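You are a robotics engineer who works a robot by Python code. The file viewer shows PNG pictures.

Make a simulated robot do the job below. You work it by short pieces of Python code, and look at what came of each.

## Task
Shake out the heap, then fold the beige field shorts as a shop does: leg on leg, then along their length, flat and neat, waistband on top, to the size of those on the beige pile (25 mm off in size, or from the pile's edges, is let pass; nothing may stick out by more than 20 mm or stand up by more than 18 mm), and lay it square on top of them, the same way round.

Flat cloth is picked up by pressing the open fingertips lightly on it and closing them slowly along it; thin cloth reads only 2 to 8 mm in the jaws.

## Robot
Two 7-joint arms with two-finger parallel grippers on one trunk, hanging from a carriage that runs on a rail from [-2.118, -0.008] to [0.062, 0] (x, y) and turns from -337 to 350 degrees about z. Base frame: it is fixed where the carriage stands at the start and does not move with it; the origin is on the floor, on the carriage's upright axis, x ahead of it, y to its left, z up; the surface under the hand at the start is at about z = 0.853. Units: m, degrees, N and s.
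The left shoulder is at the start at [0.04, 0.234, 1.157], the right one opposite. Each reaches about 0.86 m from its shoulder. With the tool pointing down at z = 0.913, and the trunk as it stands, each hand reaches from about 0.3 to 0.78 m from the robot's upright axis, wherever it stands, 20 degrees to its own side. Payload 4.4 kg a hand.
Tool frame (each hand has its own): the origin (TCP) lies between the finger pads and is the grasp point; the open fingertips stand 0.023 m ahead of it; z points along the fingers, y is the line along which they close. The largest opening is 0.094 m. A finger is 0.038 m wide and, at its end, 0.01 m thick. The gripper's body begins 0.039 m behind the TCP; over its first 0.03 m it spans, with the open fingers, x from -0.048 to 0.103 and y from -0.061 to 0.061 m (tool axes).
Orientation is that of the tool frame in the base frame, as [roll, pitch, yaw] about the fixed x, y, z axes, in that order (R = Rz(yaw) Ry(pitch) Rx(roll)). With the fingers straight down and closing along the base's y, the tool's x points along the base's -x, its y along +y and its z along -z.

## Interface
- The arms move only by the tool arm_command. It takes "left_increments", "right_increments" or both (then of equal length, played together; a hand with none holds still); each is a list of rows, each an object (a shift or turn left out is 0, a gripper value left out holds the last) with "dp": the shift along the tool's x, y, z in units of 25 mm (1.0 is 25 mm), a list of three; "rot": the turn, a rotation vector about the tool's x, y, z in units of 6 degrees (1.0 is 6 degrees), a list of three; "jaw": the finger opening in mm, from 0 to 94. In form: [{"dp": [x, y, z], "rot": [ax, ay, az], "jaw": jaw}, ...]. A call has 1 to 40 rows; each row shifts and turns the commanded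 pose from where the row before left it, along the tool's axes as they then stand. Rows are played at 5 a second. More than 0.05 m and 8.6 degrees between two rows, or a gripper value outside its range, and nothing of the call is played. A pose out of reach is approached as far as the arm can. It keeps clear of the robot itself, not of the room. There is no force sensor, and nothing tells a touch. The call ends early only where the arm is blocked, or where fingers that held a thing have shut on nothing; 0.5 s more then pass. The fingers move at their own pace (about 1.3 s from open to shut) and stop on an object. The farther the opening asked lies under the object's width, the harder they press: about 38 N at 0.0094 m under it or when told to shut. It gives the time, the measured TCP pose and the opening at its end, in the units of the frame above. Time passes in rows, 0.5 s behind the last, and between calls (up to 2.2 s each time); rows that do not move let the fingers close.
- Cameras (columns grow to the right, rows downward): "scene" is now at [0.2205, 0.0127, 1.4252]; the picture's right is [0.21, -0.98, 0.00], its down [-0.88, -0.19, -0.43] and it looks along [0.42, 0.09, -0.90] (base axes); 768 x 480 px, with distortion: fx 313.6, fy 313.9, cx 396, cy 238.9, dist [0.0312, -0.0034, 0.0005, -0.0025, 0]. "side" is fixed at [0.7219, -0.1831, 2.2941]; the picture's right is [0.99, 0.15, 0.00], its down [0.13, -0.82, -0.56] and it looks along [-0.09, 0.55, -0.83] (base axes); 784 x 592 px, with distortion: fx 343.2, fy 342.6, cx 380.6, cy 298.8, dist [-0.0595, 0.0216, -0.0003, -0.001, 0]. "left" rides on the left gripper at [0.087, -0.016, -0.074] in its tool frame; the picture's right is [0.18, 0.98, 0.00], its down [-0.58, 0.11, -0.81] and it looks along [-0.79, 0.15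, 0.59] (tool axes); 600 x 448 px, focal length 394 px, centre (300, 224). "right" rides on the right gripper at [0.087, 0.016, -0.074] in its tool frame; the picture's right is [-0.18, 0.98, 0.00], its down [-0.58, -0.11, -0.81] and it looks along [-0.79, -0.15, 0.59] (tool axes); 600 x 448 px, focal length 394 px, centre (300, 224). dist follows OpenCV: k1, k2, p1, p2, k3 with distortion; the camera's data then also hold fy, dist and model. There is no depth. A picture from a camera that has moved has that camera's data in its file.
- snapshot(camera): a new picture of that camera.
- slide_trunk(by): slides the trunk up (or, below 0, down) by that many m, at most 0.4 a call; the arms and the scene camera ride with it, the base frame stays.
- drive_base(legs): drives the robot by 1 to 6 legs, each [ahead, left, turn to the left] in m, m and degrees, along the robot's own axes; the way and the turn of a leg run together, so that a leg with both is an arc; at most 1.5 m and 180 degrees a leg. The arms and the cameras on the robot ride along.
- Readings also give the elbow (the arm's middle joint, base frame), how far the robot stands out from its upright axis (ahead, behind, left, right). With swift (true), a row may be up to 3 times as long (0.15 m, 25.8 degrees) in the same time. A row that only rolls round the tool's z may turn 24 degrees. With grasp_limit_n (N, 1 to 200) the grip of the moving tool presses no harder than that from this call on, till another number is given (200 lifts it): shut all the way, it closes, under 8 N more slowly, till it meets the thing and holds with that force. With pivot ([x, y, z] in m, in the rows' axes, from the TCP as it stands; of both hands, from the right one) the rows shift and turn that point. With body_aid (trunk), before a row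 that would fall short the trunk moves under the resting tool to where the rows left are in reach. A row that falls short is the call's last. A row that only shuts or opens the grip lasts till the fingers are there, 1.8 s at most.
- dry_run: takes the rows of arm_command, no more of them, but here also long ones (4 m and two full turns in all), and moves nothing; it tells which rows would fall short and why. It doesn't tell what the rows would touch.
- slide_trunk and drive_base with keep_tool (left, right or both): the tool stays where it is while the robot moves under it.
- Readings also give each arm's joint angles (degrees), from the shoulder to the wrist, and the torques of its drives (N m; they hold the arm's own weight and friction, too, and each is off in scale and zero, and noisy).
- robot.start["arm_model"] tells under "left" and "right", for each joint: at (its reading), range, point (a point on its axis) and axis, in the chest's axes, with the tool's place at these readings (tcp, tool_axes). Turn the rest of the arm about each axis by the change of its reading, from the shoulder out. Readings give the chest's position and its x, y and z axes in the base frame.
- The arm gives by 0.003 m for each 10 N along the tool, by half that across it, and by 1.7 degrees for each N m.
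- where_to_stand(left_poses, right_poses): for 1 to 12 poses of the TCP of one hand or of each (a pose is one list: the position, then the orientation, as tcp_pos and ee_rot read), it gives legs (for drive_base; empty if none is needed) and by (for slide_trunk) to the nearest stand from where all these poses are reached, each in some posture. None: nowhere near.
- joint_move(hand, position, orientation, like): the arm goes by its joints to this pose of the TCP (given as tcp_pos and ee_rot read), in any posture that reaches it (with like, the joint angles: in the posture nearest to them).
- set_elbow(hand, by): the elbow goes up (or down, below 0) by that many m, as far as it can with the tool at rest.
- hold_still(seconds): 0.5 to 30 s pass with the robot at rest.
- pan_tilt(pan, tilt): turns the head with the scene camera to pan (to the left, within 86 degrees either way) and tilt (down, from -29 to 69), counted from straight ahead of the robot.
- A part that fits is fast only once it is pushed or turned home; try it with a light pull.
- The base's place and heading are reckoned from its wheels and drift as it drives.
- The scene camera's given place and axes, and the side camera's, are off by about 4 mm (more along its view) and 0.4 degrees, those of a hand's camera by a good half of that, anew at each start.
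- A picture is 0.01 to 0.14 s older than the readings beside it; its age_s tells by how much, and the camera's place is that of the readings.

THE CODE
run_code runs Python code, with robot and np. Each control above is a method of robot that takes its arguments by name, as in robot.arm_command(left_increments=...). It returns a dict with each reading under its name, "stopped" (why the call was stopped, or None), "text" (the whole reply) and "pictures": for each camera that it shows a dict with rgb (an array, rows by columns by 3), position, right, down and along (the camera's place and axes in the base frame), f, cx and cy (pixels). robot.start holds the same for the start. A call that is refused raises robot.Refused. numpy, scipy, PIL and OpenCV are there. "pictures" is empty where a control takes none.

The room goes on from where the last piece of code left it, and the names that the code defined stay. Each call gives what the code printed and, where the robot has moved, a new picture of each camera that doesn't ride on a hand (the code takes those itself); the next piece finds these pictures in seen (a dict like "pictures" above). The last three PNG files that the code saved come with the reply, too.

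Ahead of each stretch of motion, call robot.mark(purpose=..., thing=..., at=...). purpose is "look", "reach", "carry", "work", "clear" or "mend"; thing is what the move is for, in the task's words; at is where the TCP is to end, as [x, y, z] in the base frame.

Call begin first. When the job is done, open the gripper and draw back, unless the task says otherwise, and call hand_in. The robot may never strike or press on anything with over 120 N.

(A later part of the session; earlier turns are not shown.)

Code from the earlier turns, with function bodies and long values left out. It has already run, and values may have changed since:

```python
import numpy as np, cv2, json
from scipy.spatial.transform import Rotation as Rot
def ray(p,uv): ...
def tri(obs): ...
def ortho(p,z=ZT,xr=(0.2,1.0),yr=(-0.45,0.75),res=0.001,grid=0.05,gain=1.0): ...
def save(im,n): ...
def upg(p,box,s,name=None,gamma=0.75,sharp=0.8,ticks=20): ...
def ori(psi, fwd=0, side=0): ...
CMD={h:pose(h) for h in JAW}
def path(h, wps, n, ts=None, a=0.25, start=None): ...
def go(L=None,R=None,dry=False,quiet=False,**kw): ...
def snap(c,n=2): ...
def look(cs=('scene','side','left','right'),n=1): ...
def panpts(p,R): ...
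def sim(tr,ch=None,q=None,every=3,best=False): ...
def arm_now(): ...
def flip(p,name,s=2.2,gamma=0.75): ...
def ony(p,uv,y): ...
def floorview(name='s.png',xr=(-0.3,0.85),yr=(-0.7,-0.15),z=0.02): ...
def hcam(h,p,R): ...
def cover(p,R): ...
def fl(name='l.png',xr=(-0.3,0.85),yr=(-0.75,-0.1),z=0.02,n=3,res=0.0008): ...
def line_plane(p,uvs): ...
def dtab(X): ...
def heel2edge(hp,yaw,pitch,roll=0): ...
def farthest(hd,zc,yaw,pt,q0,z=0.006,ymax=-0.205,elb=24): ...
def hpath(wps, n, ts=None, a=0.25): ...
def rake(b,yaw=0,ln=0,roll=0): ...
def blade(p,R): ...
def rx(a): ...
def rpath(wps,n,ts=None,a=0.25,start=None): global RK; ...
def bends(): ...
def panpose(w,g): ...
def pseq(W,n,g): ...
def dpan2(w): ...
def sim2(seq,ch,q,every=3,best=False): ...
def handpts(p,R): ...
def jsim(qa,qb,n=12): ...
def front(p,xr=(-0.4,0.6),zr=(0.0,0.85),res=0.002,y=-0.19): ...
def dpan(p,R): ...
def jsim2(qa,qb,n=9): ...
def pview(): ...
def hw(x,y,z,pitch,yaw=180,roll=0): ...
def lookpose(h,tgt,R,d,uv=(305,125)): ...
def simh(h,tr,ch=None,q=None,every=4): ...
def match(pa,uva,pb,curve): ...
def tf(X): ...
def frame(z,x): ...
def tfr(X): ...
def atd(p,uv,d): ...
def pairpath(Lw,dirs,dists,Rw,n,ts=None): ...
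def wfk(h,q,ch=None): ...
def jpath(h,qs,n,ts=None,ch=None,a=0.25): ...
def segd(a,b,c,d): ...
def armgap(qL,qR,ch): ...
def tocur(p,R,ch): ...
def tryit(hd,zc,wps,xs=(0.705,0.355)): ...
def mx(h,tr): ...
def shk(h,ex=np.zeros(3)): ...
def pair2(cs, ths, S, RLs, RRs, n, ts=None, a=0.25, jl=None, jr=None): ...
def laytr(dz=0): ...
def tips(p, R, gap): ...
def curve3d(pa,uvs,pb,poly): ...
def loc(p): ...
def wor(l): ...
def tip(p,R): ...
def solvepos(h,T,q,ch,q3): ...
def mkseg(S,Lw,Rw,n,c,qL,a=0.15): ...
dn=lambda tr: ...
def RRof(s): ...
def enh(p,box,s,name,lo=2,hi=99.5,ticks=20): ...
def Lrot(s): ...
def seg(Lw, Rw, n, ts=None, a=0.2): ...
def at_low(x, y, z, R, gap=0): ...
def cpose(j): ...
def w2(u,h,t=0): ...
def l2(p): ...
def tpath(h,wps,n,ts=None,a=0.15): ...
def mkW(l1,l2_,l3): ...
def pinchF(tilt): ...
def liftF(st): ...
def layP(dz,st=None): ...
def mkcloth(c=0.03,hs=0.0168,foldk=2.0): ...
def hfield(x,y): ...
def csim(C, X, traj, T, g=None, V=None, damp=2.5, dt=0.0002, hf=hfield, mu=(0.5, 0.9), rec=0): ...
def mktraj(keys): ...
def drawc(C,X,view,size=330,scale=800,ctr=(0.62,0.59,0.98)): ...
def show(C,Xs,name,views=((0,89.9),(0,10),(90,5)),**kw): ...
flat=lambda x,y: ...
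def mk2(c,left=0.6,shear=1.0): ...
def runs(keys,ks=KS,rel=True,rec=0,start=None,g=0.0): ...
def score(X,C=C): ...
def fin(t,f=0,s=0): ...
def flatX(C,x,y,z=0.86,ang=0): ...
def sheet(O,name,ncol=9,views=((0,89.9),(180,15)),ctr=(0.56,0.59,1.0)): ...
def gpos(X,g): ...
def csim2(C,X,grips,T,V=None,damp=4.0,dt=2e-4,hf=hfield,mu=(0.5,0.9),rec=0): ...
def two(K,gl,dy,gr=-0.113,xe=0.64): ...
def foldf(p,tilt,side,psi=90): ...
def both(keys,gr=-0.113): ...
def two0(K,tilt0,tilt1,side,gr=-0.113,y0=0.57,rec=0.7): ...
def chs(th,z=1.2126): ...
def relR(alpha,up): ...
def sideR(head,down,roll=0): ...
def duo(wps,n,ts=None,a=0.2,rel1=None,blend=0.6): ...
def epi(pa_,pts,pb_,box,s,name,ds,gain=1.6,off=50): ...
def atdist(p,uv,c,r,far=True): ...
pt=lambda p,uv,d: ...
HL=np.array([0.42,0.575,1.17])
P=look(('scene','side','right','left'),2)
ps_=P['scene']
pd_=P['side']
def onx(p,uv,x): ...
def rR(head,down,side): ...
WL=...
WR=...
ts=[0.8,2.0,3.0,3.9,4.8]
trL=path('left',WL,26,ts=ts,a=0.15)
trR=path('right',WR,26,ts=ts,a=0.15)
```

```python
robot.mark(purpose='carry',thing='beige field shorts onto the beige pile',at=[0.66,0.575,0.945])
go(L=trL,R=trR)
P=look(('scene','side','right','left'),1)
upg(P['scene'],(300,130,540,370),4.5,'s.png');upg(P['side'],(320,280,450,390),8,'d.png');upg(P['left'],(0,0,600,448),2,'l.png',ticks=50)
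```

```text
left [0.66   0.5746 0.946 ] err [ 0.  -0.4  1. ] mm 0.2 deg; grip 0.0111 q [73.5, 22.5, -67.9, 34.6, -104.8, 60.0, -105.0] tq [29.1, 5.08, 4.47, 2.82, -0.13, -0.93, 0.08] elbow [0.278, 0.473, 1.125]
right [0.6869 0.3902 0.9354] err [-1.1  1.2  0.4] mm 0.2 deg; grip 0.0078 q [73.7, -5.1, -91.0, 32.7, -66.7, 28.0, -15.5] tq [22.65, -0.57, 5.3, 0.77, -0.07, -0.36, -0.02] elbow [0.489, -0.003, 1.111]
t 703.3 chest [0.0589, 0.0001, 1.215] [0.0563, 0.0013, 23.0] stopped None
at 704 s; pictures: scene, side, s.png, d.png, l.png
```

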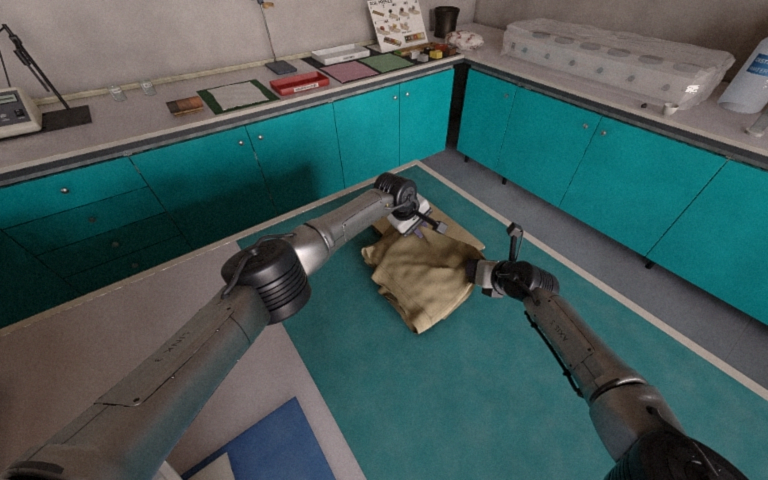

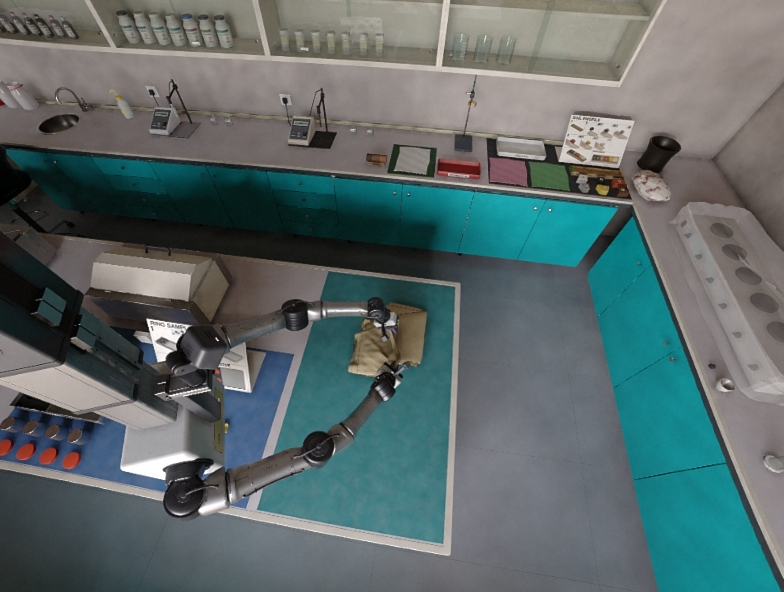

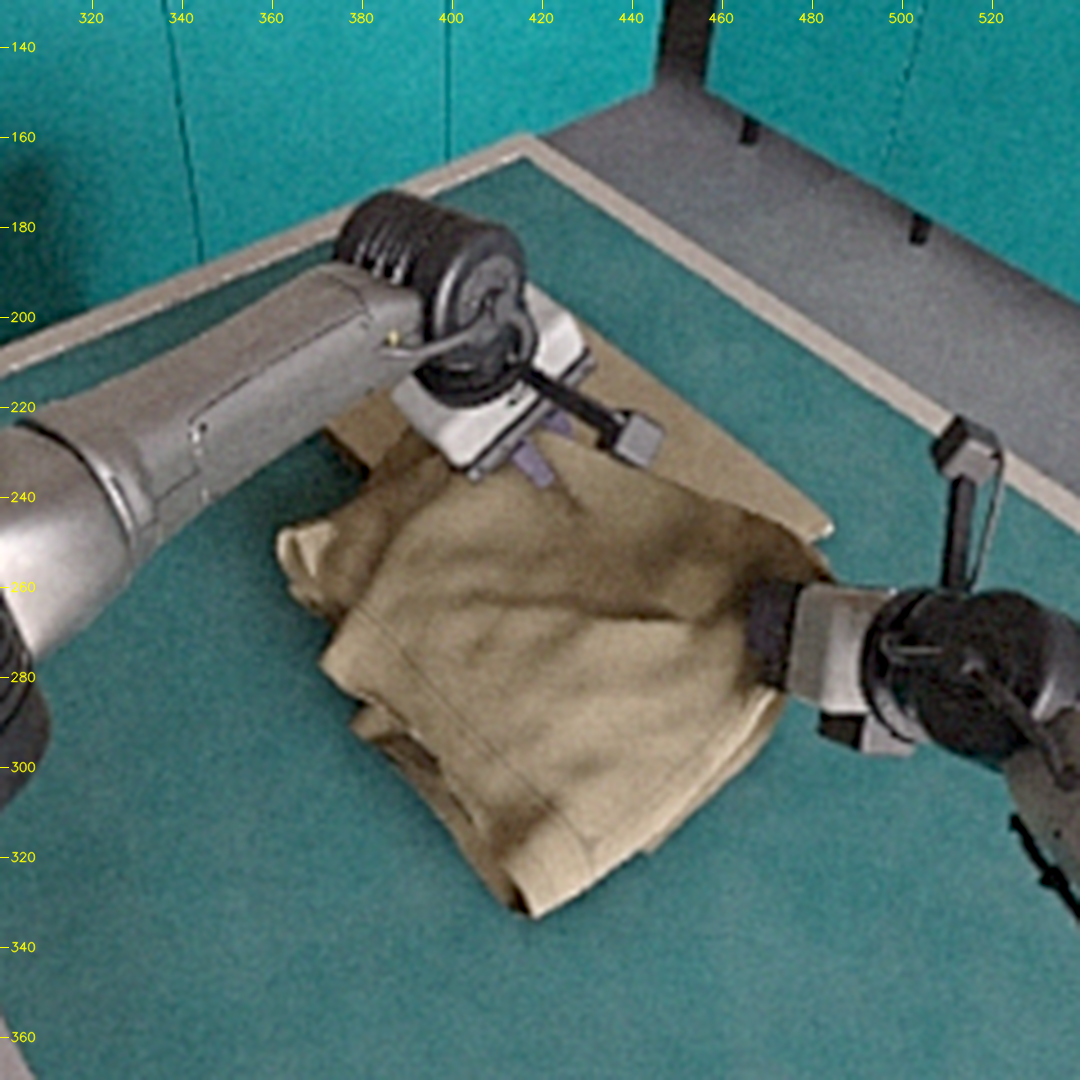

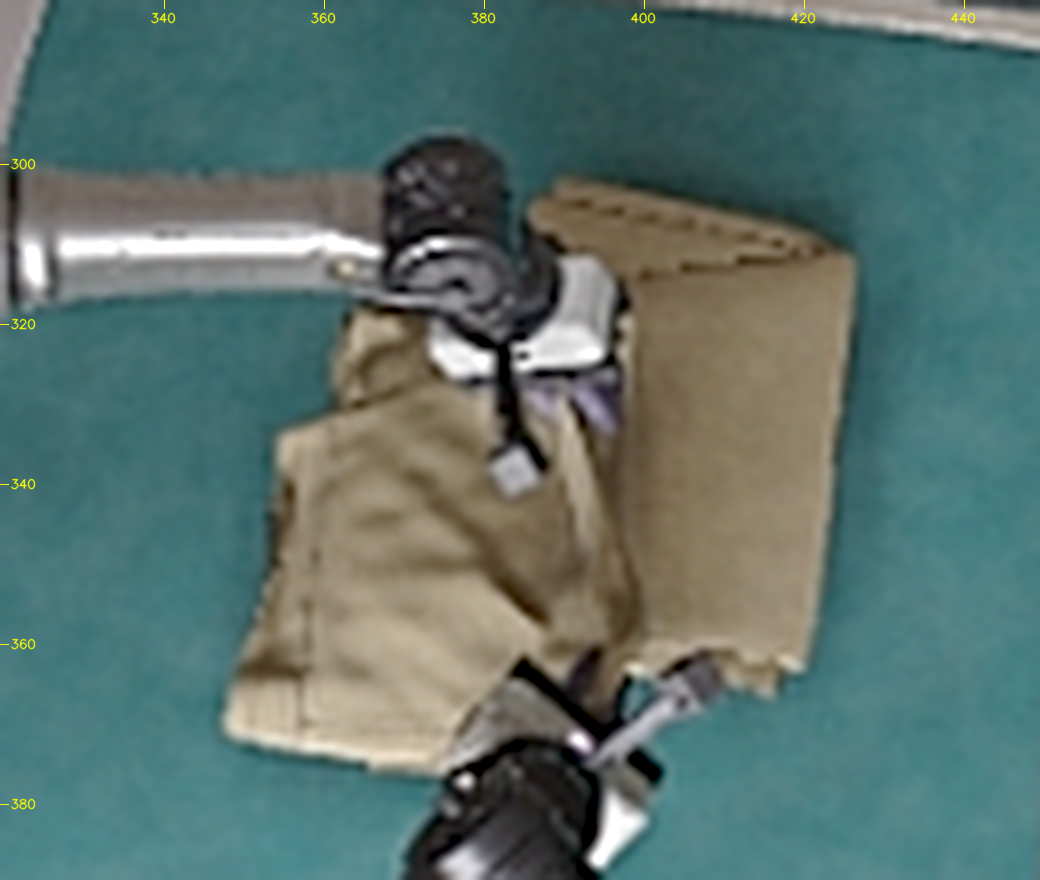

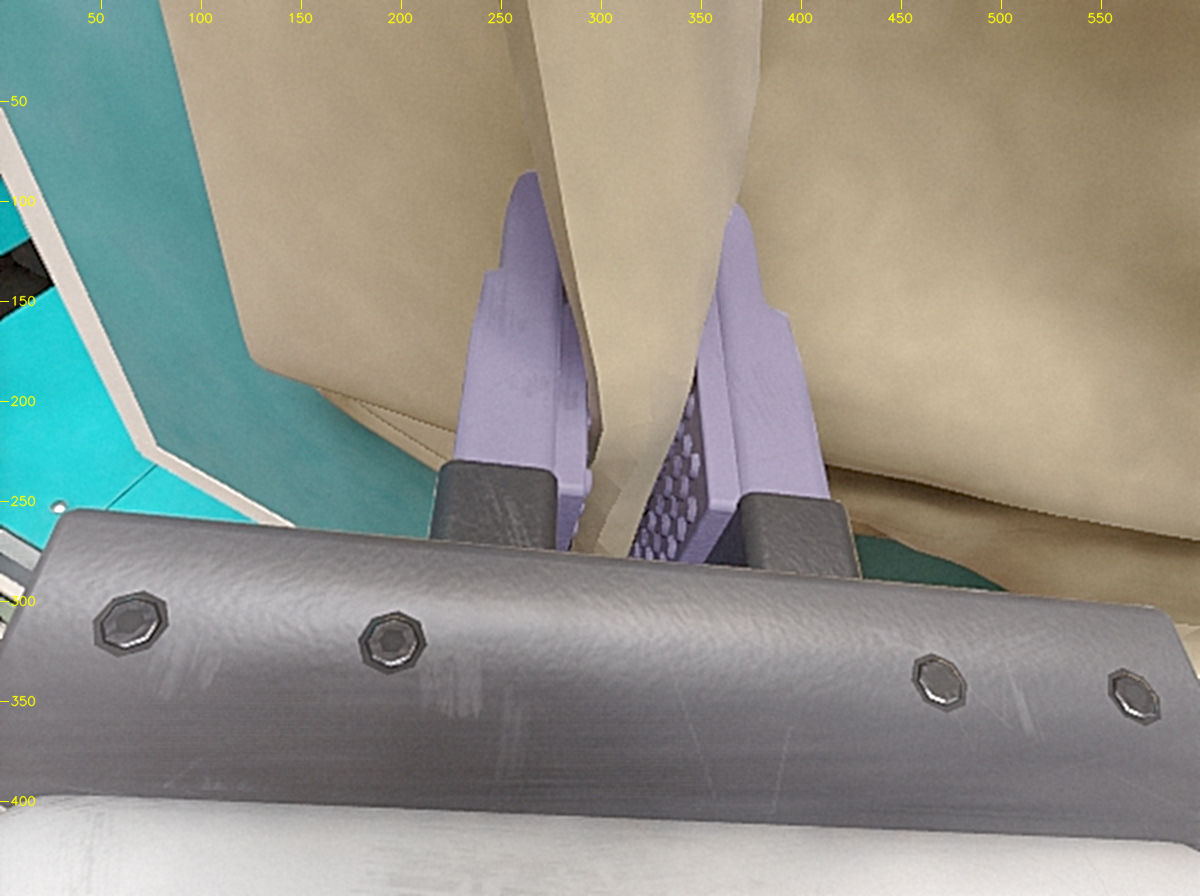

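```python
P=look(('scene','side','right'),3);ps_=P['scene'];pd_=P['side']
def duo_ortho(P,z,xr=(0.42,0.87),yr=(0.33,0.80),res=0.0006,name='a.png',gain=1.25):
    a=ortho(P['scene'],z,xr,yr,res,gain=gain);b=ortho(P['side'],z,xr,yr,res);save(np.hstack([a,b]),name)
duo_ortho(P,0.885)
enh(ps_,(350,215,495,345),8,'s.png',ticks=10)
for a,b in [((371,277),(354.3,333.5)),((418,332),(347.7,370.5)),((362,248),(363,318.5)),((444,318),(366,375.5))]:
    X,e=tri([(ps_,a),(pd_,b)]);print(np.round(X,3),e)
upg(P['right'],(0,0,600,448),2,'l.png',ticks=50)
```

```text
[0.49  0.547 0.893] [array([-0.3, -0.3]), array([0. , 0.2])]
[0.494 0.37  0.879] [array([-0.2, -0.3]), array([-0. ,  0.2])]
[0.516 0.624 0.912] [array([0.3, 0.3]), array([-0.1, -0.3])]
[0.575 0.37  0.854] [array([-0.1, -0.1]), array([-0. ,  0.1])]
at 704 s; pictures: a.png, s.png, l.png
```

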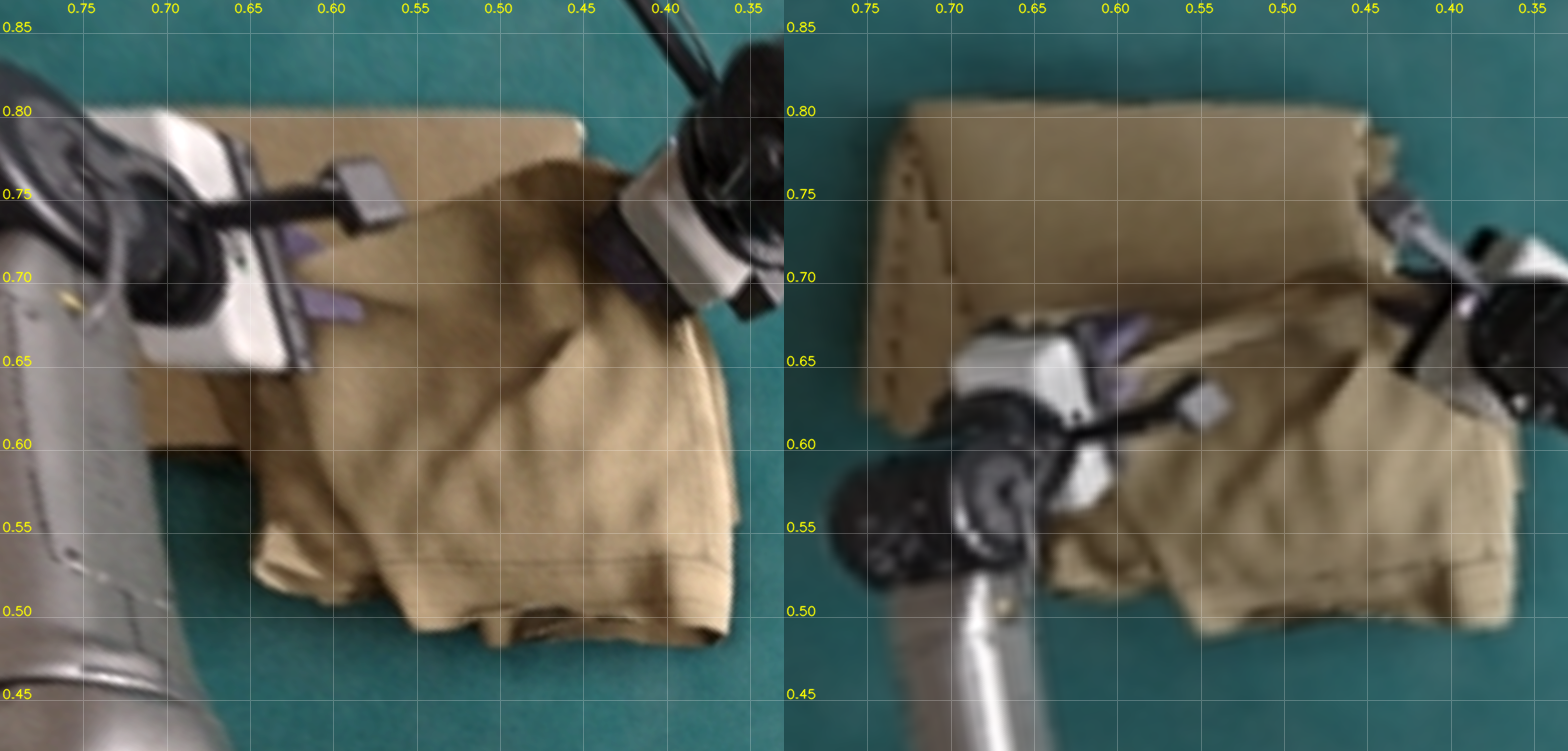

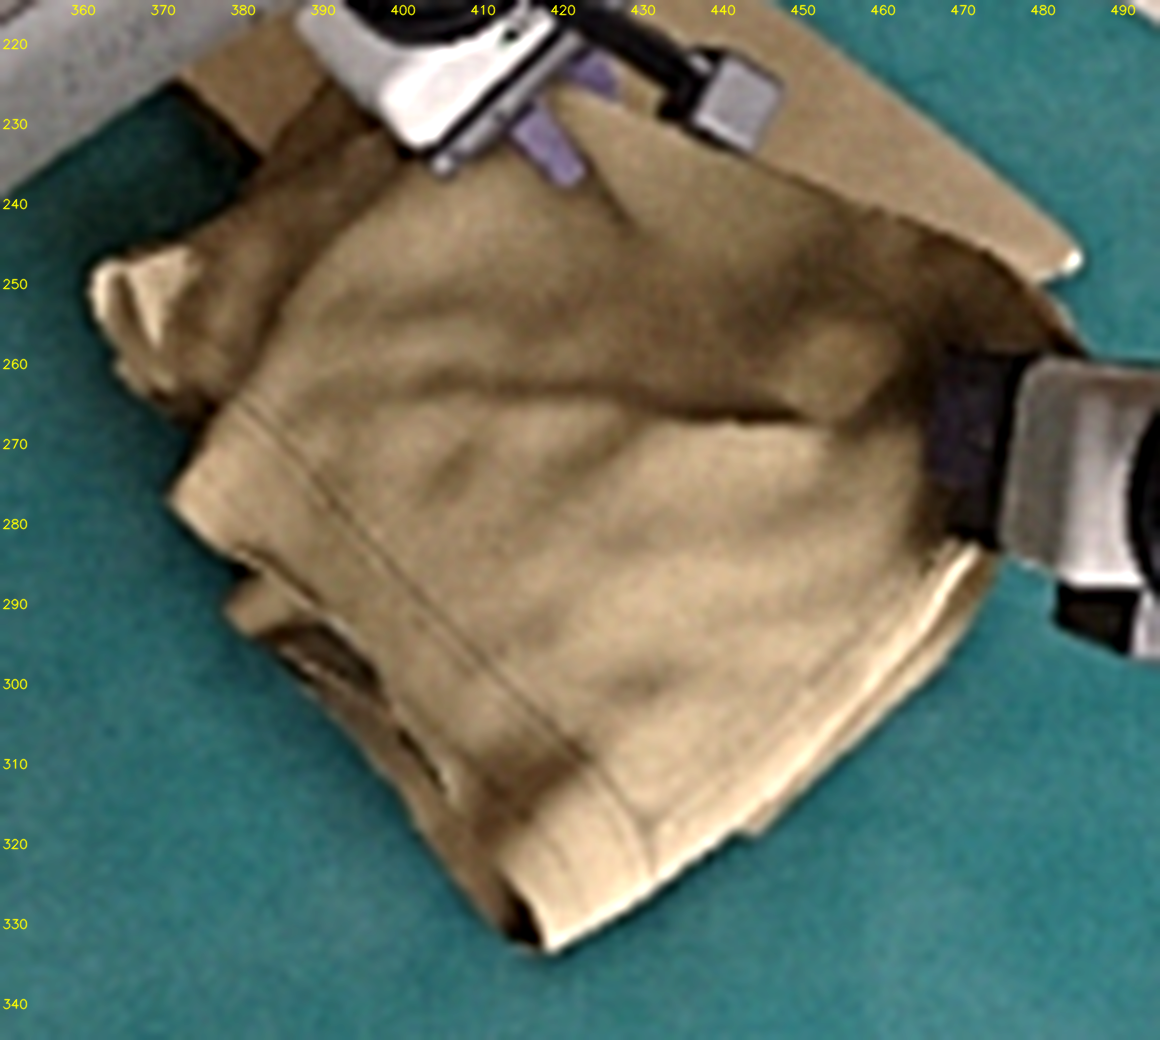

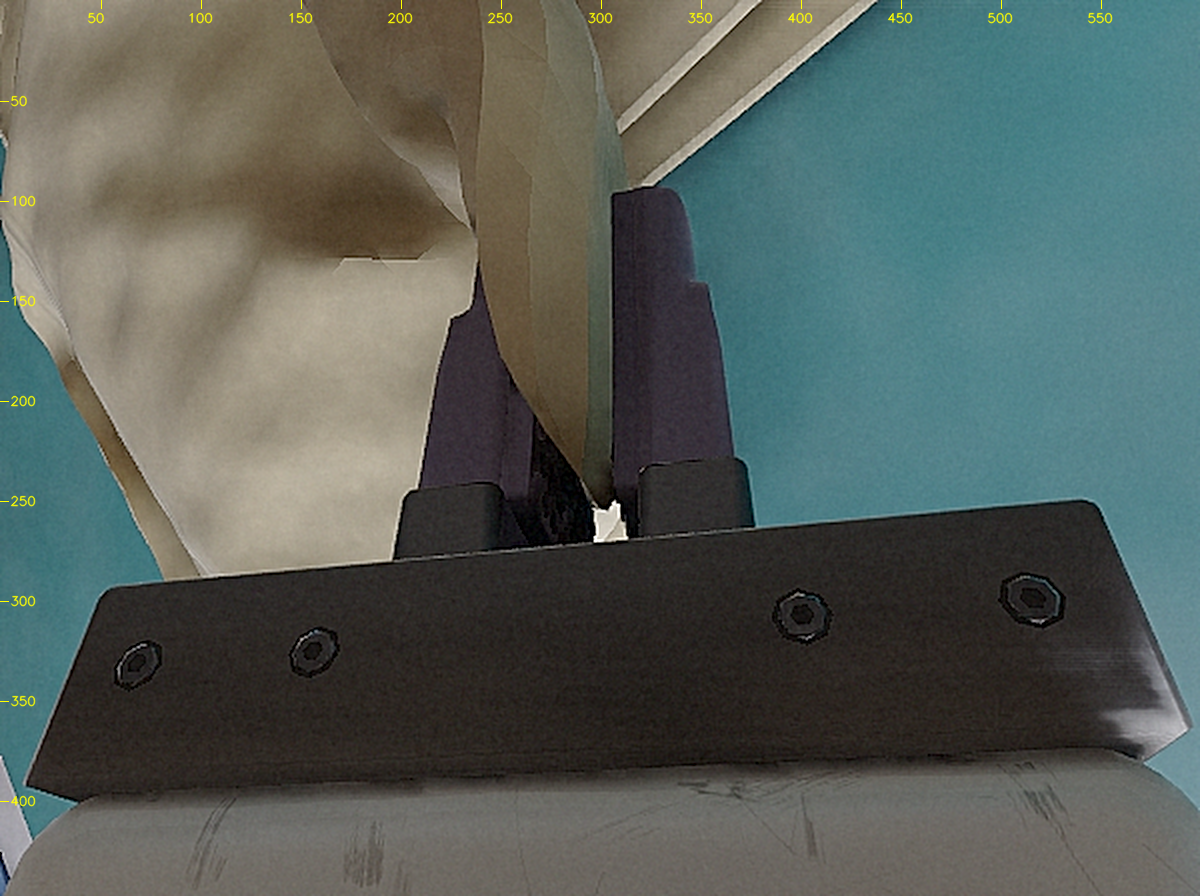

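```python
ps_=snap('scene',8);pd_=snap('side',8)
enh(ps_,(352,225,412,300),14,'s.png',ticks=10);enh(pd_,(348,305,385,345),22,'d.png',ticks=5)
```

```text
at 704 s; pictures: s.png, d.png
```

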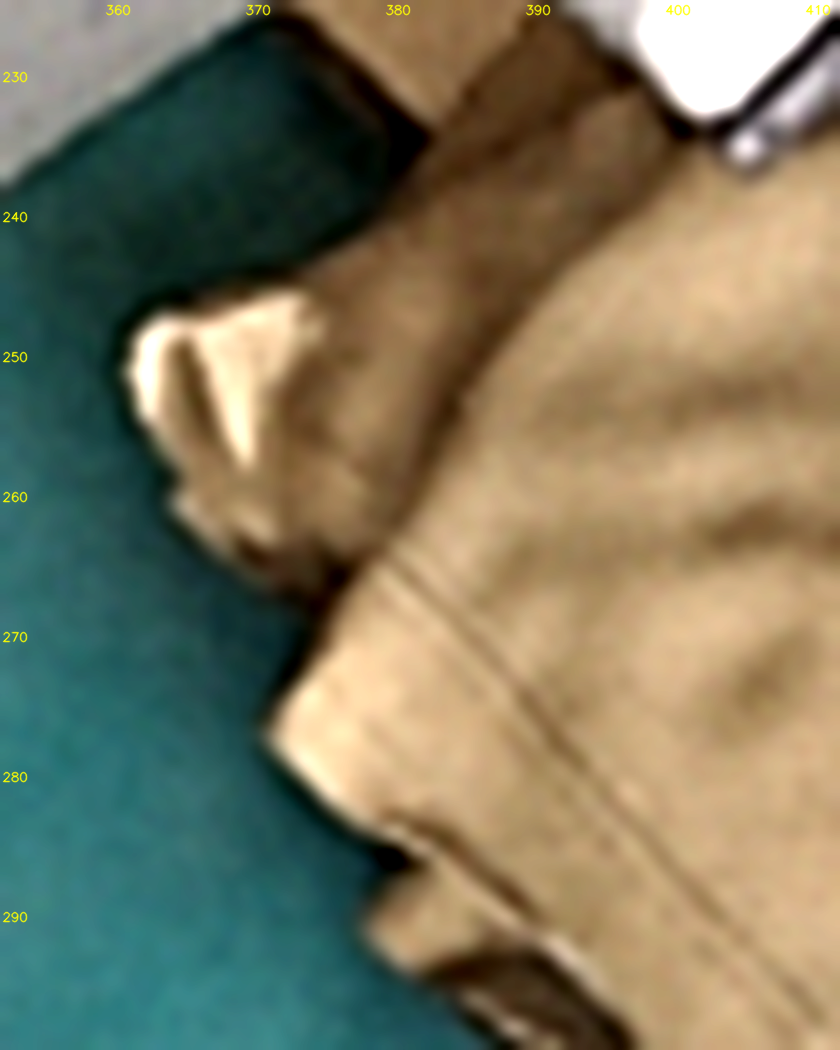

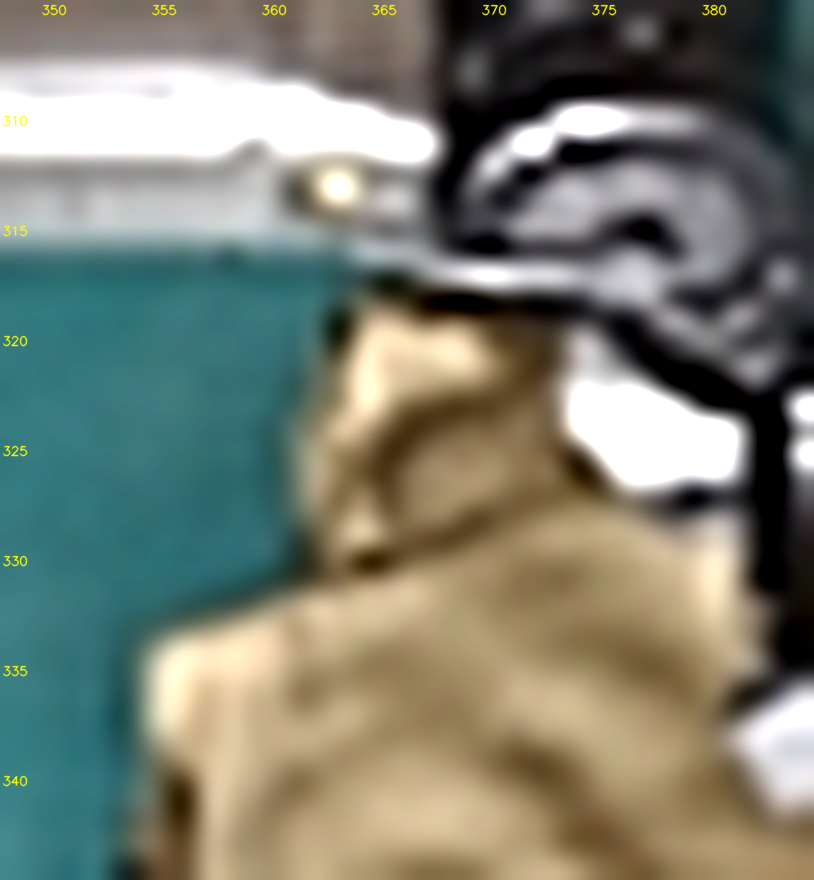

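```python
for dy,dxl in [(0.03,0.012),(0.04,0.012)]:
    WL=[((0.66+dxl,0.575+dy,0.945),ori(90,12,-38))];WR=[((0.686,0.389+dy,0.935),rR(66,30,25))]
    trL=path('left',WL,7);trR=path('right',WR,7)
    simh('left',trL,every=9);simh('right',trR,every=9)
    r=go(L=trL,R=trR,dry=True)
```

```text
l 0 [0.66 0.58 0.94] [  73   23  -68   35 -105   59 -105] err 0 0.0 elb [0.28 0.47 1.12]
l 6 [0.67 0.6  0.94] [  74   26  -79   40 -111   43  -91] err 0 0.0 elb [0.26 0.49 1.12]
r 0 [0.69 0.39 0.94] [ 74  -5 -91  33 -68  27 -14] err 0 0.0 elb [ 0.49 -0.    1.11]
r 6 [0.69 0.42 0.94] [ 74  -9 -99  32 -93  14  25] err 0 0.0 elb [0.47 0.02 1.11]
left 7 rows; max step mm 6.2 deg 3.1
right 7 rows; max step mm 5.7 deg 2.9
every row is in reach
l 0 [0.66 0.58 0.94] [  73   23  -68   35 -105   59 -105] err 0 0.0 elb [0.28 0.47 1.12]
l 6 [0.67 0.62 0.94] [  74   25  -76   37 -111   43  -95] err 0 0.0 elb [0.27 0.48 1.12]
r 0 [0.69 0.39 0.94] [ 74  -5 -91  33 -68  27 -14] err 0 0.0 elb [ 0.49 -0.    1.11]
r 6 [0.69 0.43 0.94] [ 73 -13 -97  25 -81  14  11] err 0 0.0 elb [0.46 0.04 1.11]
left 7 rows; max step mm 8.0 deg 3.1
right 7 rows; max step mm 7.6 deg 2.9
every row is in reach
at 704 s; pictures: scene, side
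```

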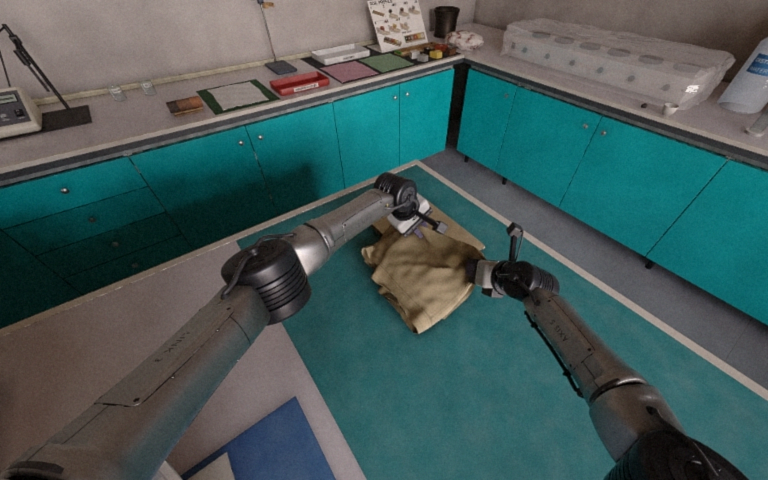

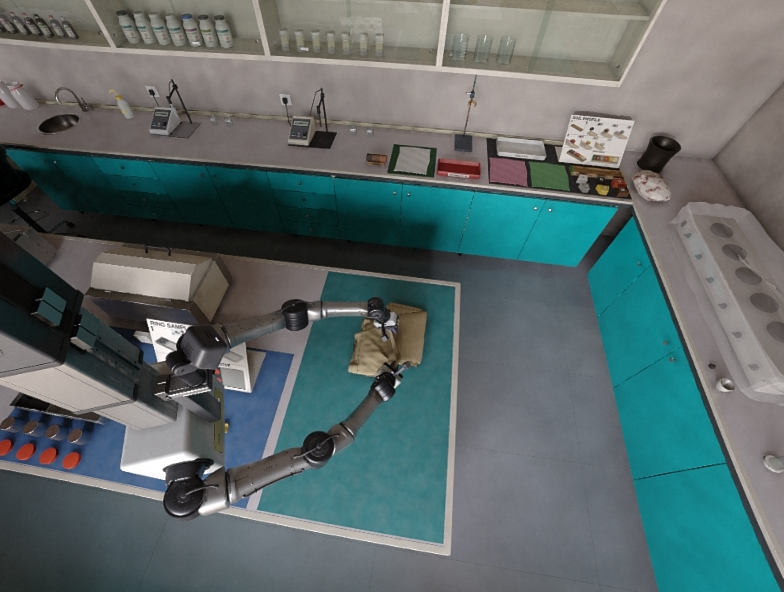

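```python
def bodylow(p,R):
    c=np.array([p+R.apply([x,y,z]) for x in (-0.048,0.03) for y in (-0.061,0.061) for z in (-0.039,-0.069)]);return np.round(c[np.argsort(c[:,2])[:2]],3).tolist()
for (xl,yl,f,s),(xr,yr,hd,dn) in [((0.695,0.625,15,-45),(0.686,0.438,66,28)),((0.70,0.635,18,-48),(0.686,0.448,64,26))]:
    WL=[((xl,yl,0.945),ori(90,f,s))];WR=[((xr,yr,0.942),rR(hd,dn,22))]
    trL=path('left',WL,8);trR=path('right',WR,8)
    simh('left',trL[-1:],every=9);simh('right',trR[-1:],every=9);print(bodylow(*trL[-1][:2]),bodylow(*trR[-1][:2]),tips(*trL[-1][:2],11)[:,2].min(),tips(*trR[-1][:2],8)[:,2].min())
    print(np.linalg.norm(tip(*trL[-1][:2])-tip(*trR[-1][:2])),np.linalg.norm(tip(*CMD['left'])-tip(*CMD['right'])))
    r=go(L=trL,R=trR,dry=True)
```

```text
l 0 [0.7  0.62 0.94] [  73   20  -72   26 -112   34  -99] err 0 0.0 elb [0.29 0.46 1.12]
r 0 [0.69 0.44 0.94] [ 72 -16 -90  19 -78  15  -3] err 0 0.0 elb [0.44 0.05 1.11]
[[0.631, 0.586, 0.923], [0.616, 0.661, 0.937]] [[0.694, 0.362, 0.901], [0.684, 0.338, 0.915]] 0.9148533114121352 0.9110171018989445
0.1751852020333481 0.16898626818873239
left 8 rows; max step mm 10.2 deg 3.9
right 8 rows; max step mm 8.3 deg 2.5
every row is in reach
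l 0 [0.7  0.64 0.94] [  73   17  -73   20 -112   29  -99] err 0 0.0 elb [0.3  0.44 1.12]
r 0 [0.69 0.45 0.94] [ 71 -21 -88  10 -67  13 -16] err 3 0.2 elb [0.42 0.08 1.11]
[[0.639, 0.594, 0.918], [0.621, 0.669, 0.934]] [[0.692, 0.373, 0.899], [0.681, 0.349, 0.912]] 0.9149158098186029 0.9113701459238408
0.17680897539136317 0.16898626818873239
left 8 rows; max step mm 12.0 deg 4.6
right 8 rows; max step mm 9.9 deg 3.0
right hand would fall short: row 7 (row 7: the arm is stretched; short by 0.004 m and 1.0 degrees; the last pose is in reach with the trunk moved by -0.05 m; with body_aid the robot looks for a place from which the rows are in reach)
at 704 s; pictures: scene, side
```

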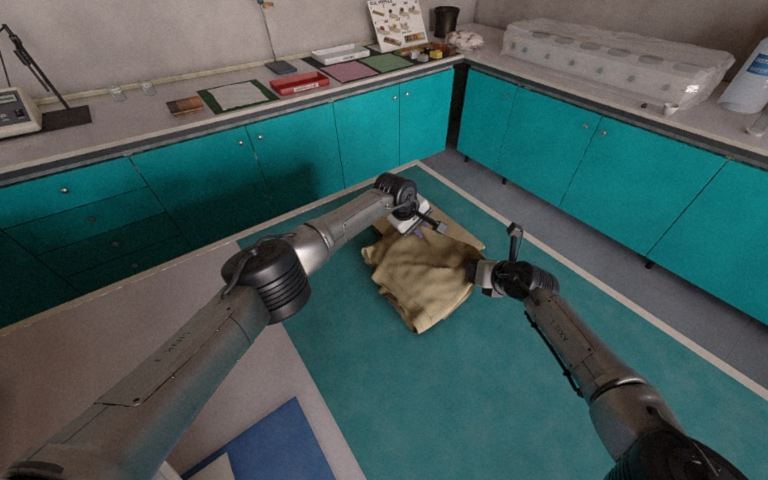

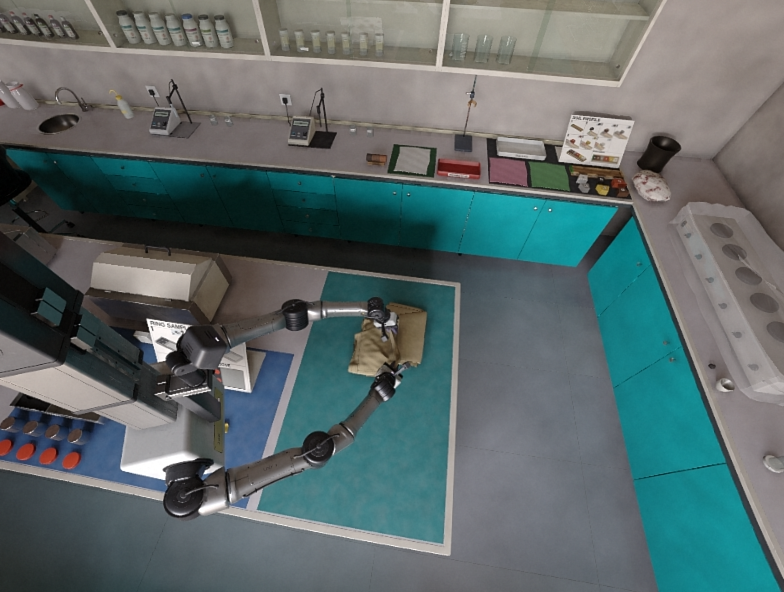

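```python
WL=[((0.69,0.619,0.952),ori(90,14,-42))];WR=[((0.686,0.437,0.942),rR(66,28,22))]
trL=path('left',WL,9);trR=path('right',WR,9)
print(np.linalg.norm(tip(*trL[-1][:2])-tip(*trR[-1][:2])),bodylow(*trL[-1][:2]))
r=go(L=trL,R=trR,dry=True)
if 'every row' in r['text']:
    robot.mark(purpose='carry',thing='beige field shorts onto the beige pile',at=[0.69,0.619,0.952])
    go(L=trL,R=trR)
    P=look(('scene','side'),3);duo_ortho(P,0.89)
    enh(P['scene'],(350,190,500,330),7,'s.png',ticks=10)
```

```text
0.1694011691423385 [[0.624, 0.58, 0.934], [0.612, 0.656, 0.948]]
left 9 rows; max step mm 8.0 deg 3.0
right 9 rows; max step mm 7.2 deg 2.2
every row is in reach
left [0.6899 0.6188 0.9531] err [-0.1 -0.2  1.1] mm 0.2 deg; grip 0.0111 q [73.1, 21.1, -70.0, 30.0, -114.7, 39.6, -97.5] tq [29.77, 4.45, 3.89, 2.56, -0.2, -1.34, 0.17] elbow [0.283, 0.466, 1.12]
right [0.6852 0.438  0.9425] err [-0.8  1.   0.5] mm 0.3 deg; grip 0.0078 q [73.1, -15.8, -96.1, 19.9, -71.4, 13.6, -3.4] tq [21.69, -3.24, 3.9, 1.39, 0.02, -0.33, -0.07] elbow [0.445, 0.052, 1.11]
t 706.2 chest [0.0588, -0.0001, 1.215] [0.0563, 0.0013, 23.0] stopped None
at 706 s; pictures: scene, side, a.png, s.png
```

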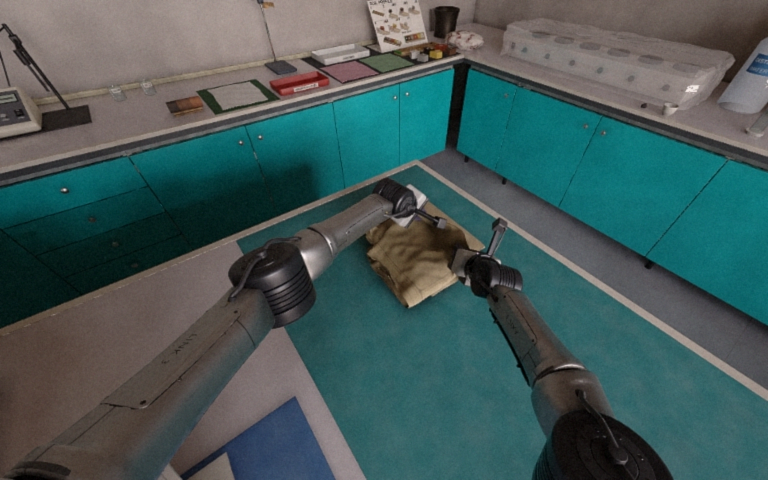

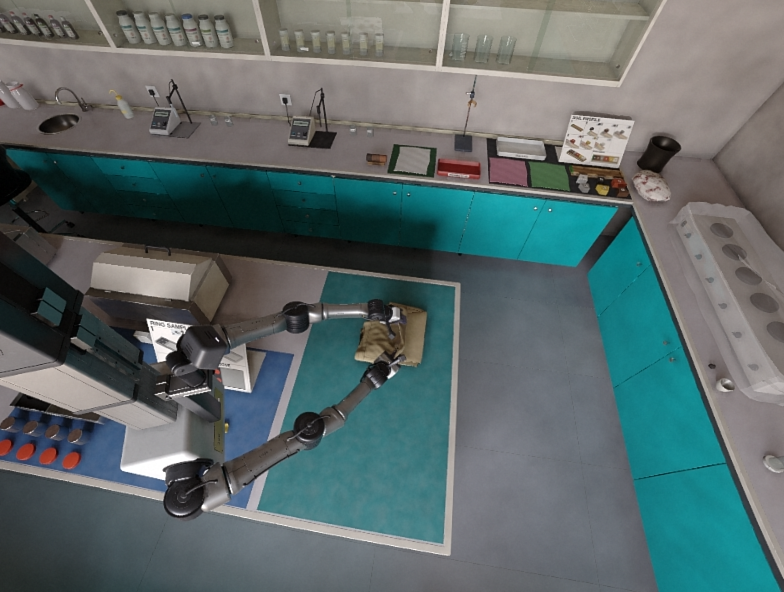

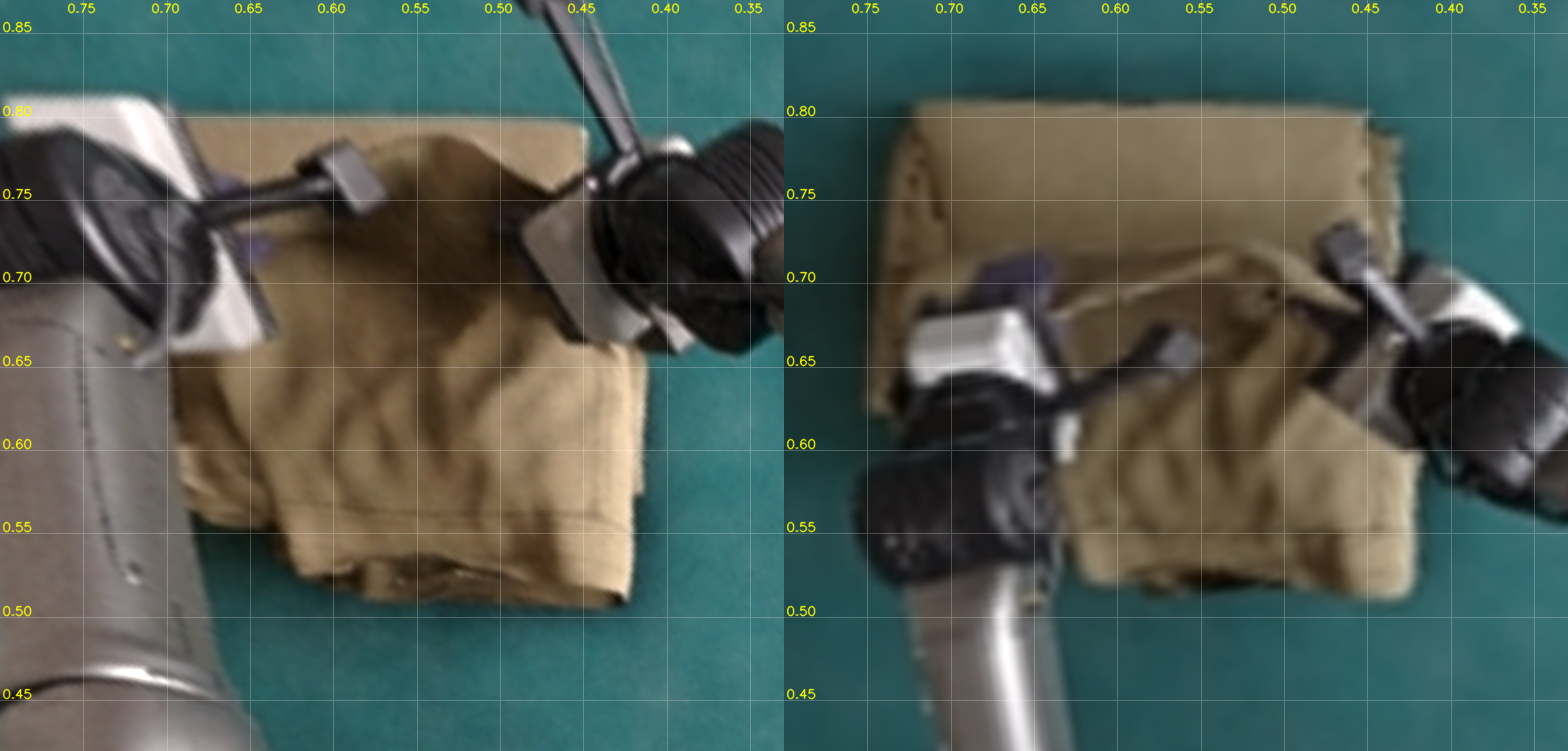

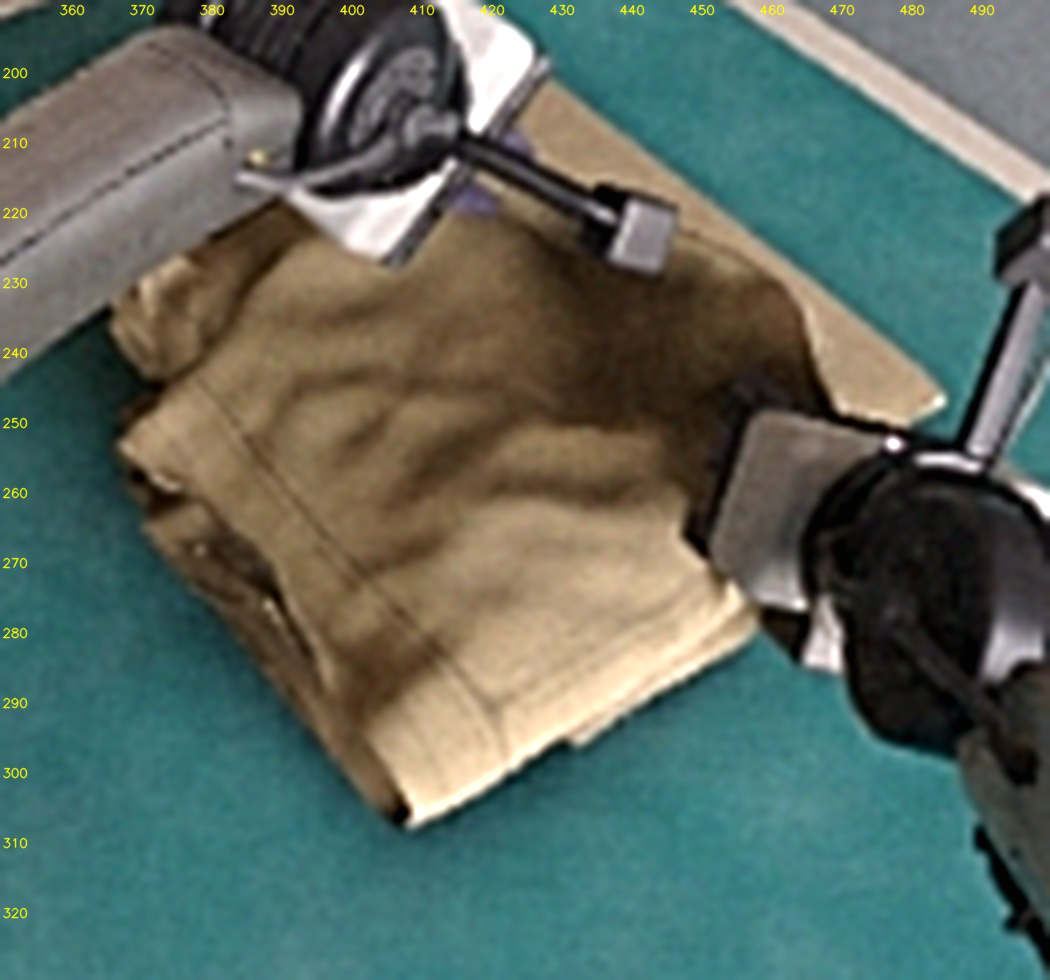

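```python
pr0,Rr0=CMD['right'];z_=Rr0.apply([0,0,1])
tr=[(pr0,Rr0,42)]+path('right',[(pr0-0.075*z_+[0,0,0.005],Rr0,45),((0.54,0.13,1.10),rR(70,45,10),30)],14,start=(pr0,Rr0,42),ts=[0.38,1.0])
print(mx('right',tr));simh('right',tr,every=5)
r=go(R=tr,dry=True)
if 'every row' in r['text']:
    robot.mark(purpose='clear',thing='beige field shorts: right corner of the fold',at=[0.54,0.13,1.10])
    go(R=tr)
    P=look(('scene','side','left'),3);duo_ortho(P,0.89)
    enh(P['scene'],(350,190,500,330),7,'s.png',ticks=10)
```

```text
(np.float64(52.38207283759523), np.float64(3.4522885929440124))
r 0 [0.69 0.44 0.94] [ 73 -16 -96  20 -72  13  -3] err 0 0.0 elb [0.45 0.05 1.11]
r 5 [0.67 0.39 0.97] [  78    2  -99   57 -135   18   67] err 0 0.0 elb [ 0.52 -0.04  1.13]
r 10 [0.59 0.24 1.05] [  88   28  -98  103 -129   41   62] err 0 0.0 elb [ 0.56 -0.2   1.2 ]
r 14 [0.54 0.13 1.1 ] [  95   43  -96  124 -119   50   56] err 0 0.0 elb [ 0.55 -0.3   1.24]
right 15 rows; max step mm 52.4 deg 3.5
every row is in reach
Traceback (most recent call last):
  File "code277", line 8, in <module>
    go(R=tr)
    ~~^^^^^^
  File "code4", line 77, in go
    r=upd(robot.arm_command(**args,**kw))
          ~~~~~~~~~~~~~~~~~^^^^^^^^^^^^^
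Refused: row 12 steps farther than a row can; nothing moved
at 706 s; pictures: scene, side
```

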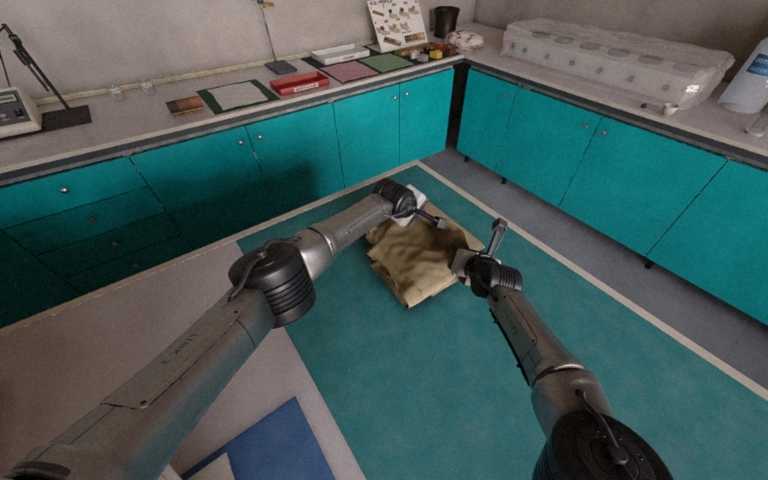

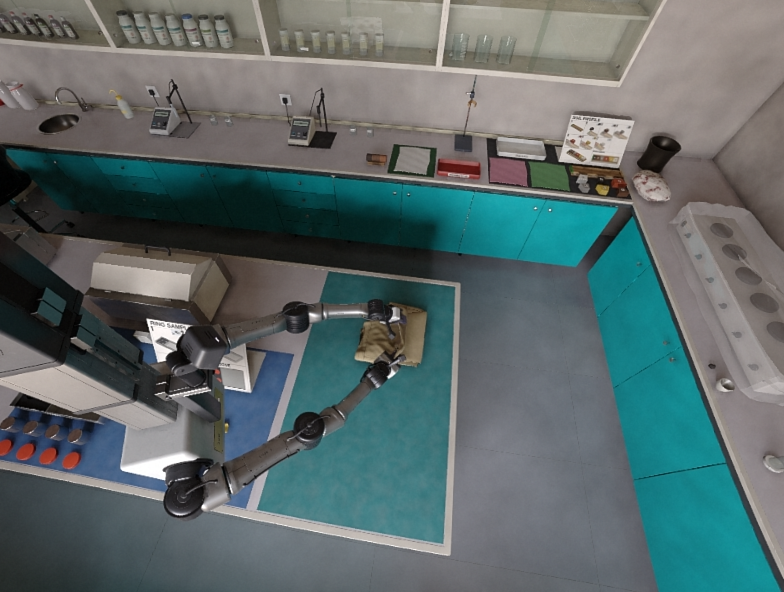

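```python
tr=[(pr0,Rr0,42)]+path('right',[(pr0-0.07*z_+[0,0,0.005],Rr0,45),((0.60,0.27,1.04),rR(70,38,15),45)],11,start=(pr0,Rr0,42),ts=[0.48,1.0])
print(mx('right',tr))
robot.mark(purpose='clear',thing='beige field shorts: right corner of the fold',at=[0.60,0.27,1.04])
go(R=tr)
P=look(('scene','side','left'),3);duo_ortho(P,0.89)
enh(P['scene'],(350,190,500,330),7,'s.png',ticks=10)
```

```text
(np.float64(33.12107137619163), np.float64(3.258065921455218))
left [0.6894 0.6187 0.9526] err [-0.6 -0.3  0.6] mm 0.2 deg; grip 0.0111 q [72.9, 21.3, -69.7, 30.6, -115.5, 39.8, -96.9] tq [29.78, 3.28, 4.46, 3.3, 0.01, -1.1, 0.19] elbow [0.282, 0.467, 1.119]
right [0.6    0.2705 1.0401] err [0.  0.5 0.1] mm 0.2 deg; grip 0.0448 q [119.4, 2.7, -146.6, 96.3, -11.6, -14.4, -15.9] tq [18.72, 1.13, 5.86, -4.54, -0.3, -0.21, -0.13] elbow [0.5, -0.069, 1.376]
t 710.1 chest [0.0589, -0.0, 1.2143] [0.0563, 0.0013, 23.0] stopped None
at 710 s; pictures: scene, side, a.png, s.png
```

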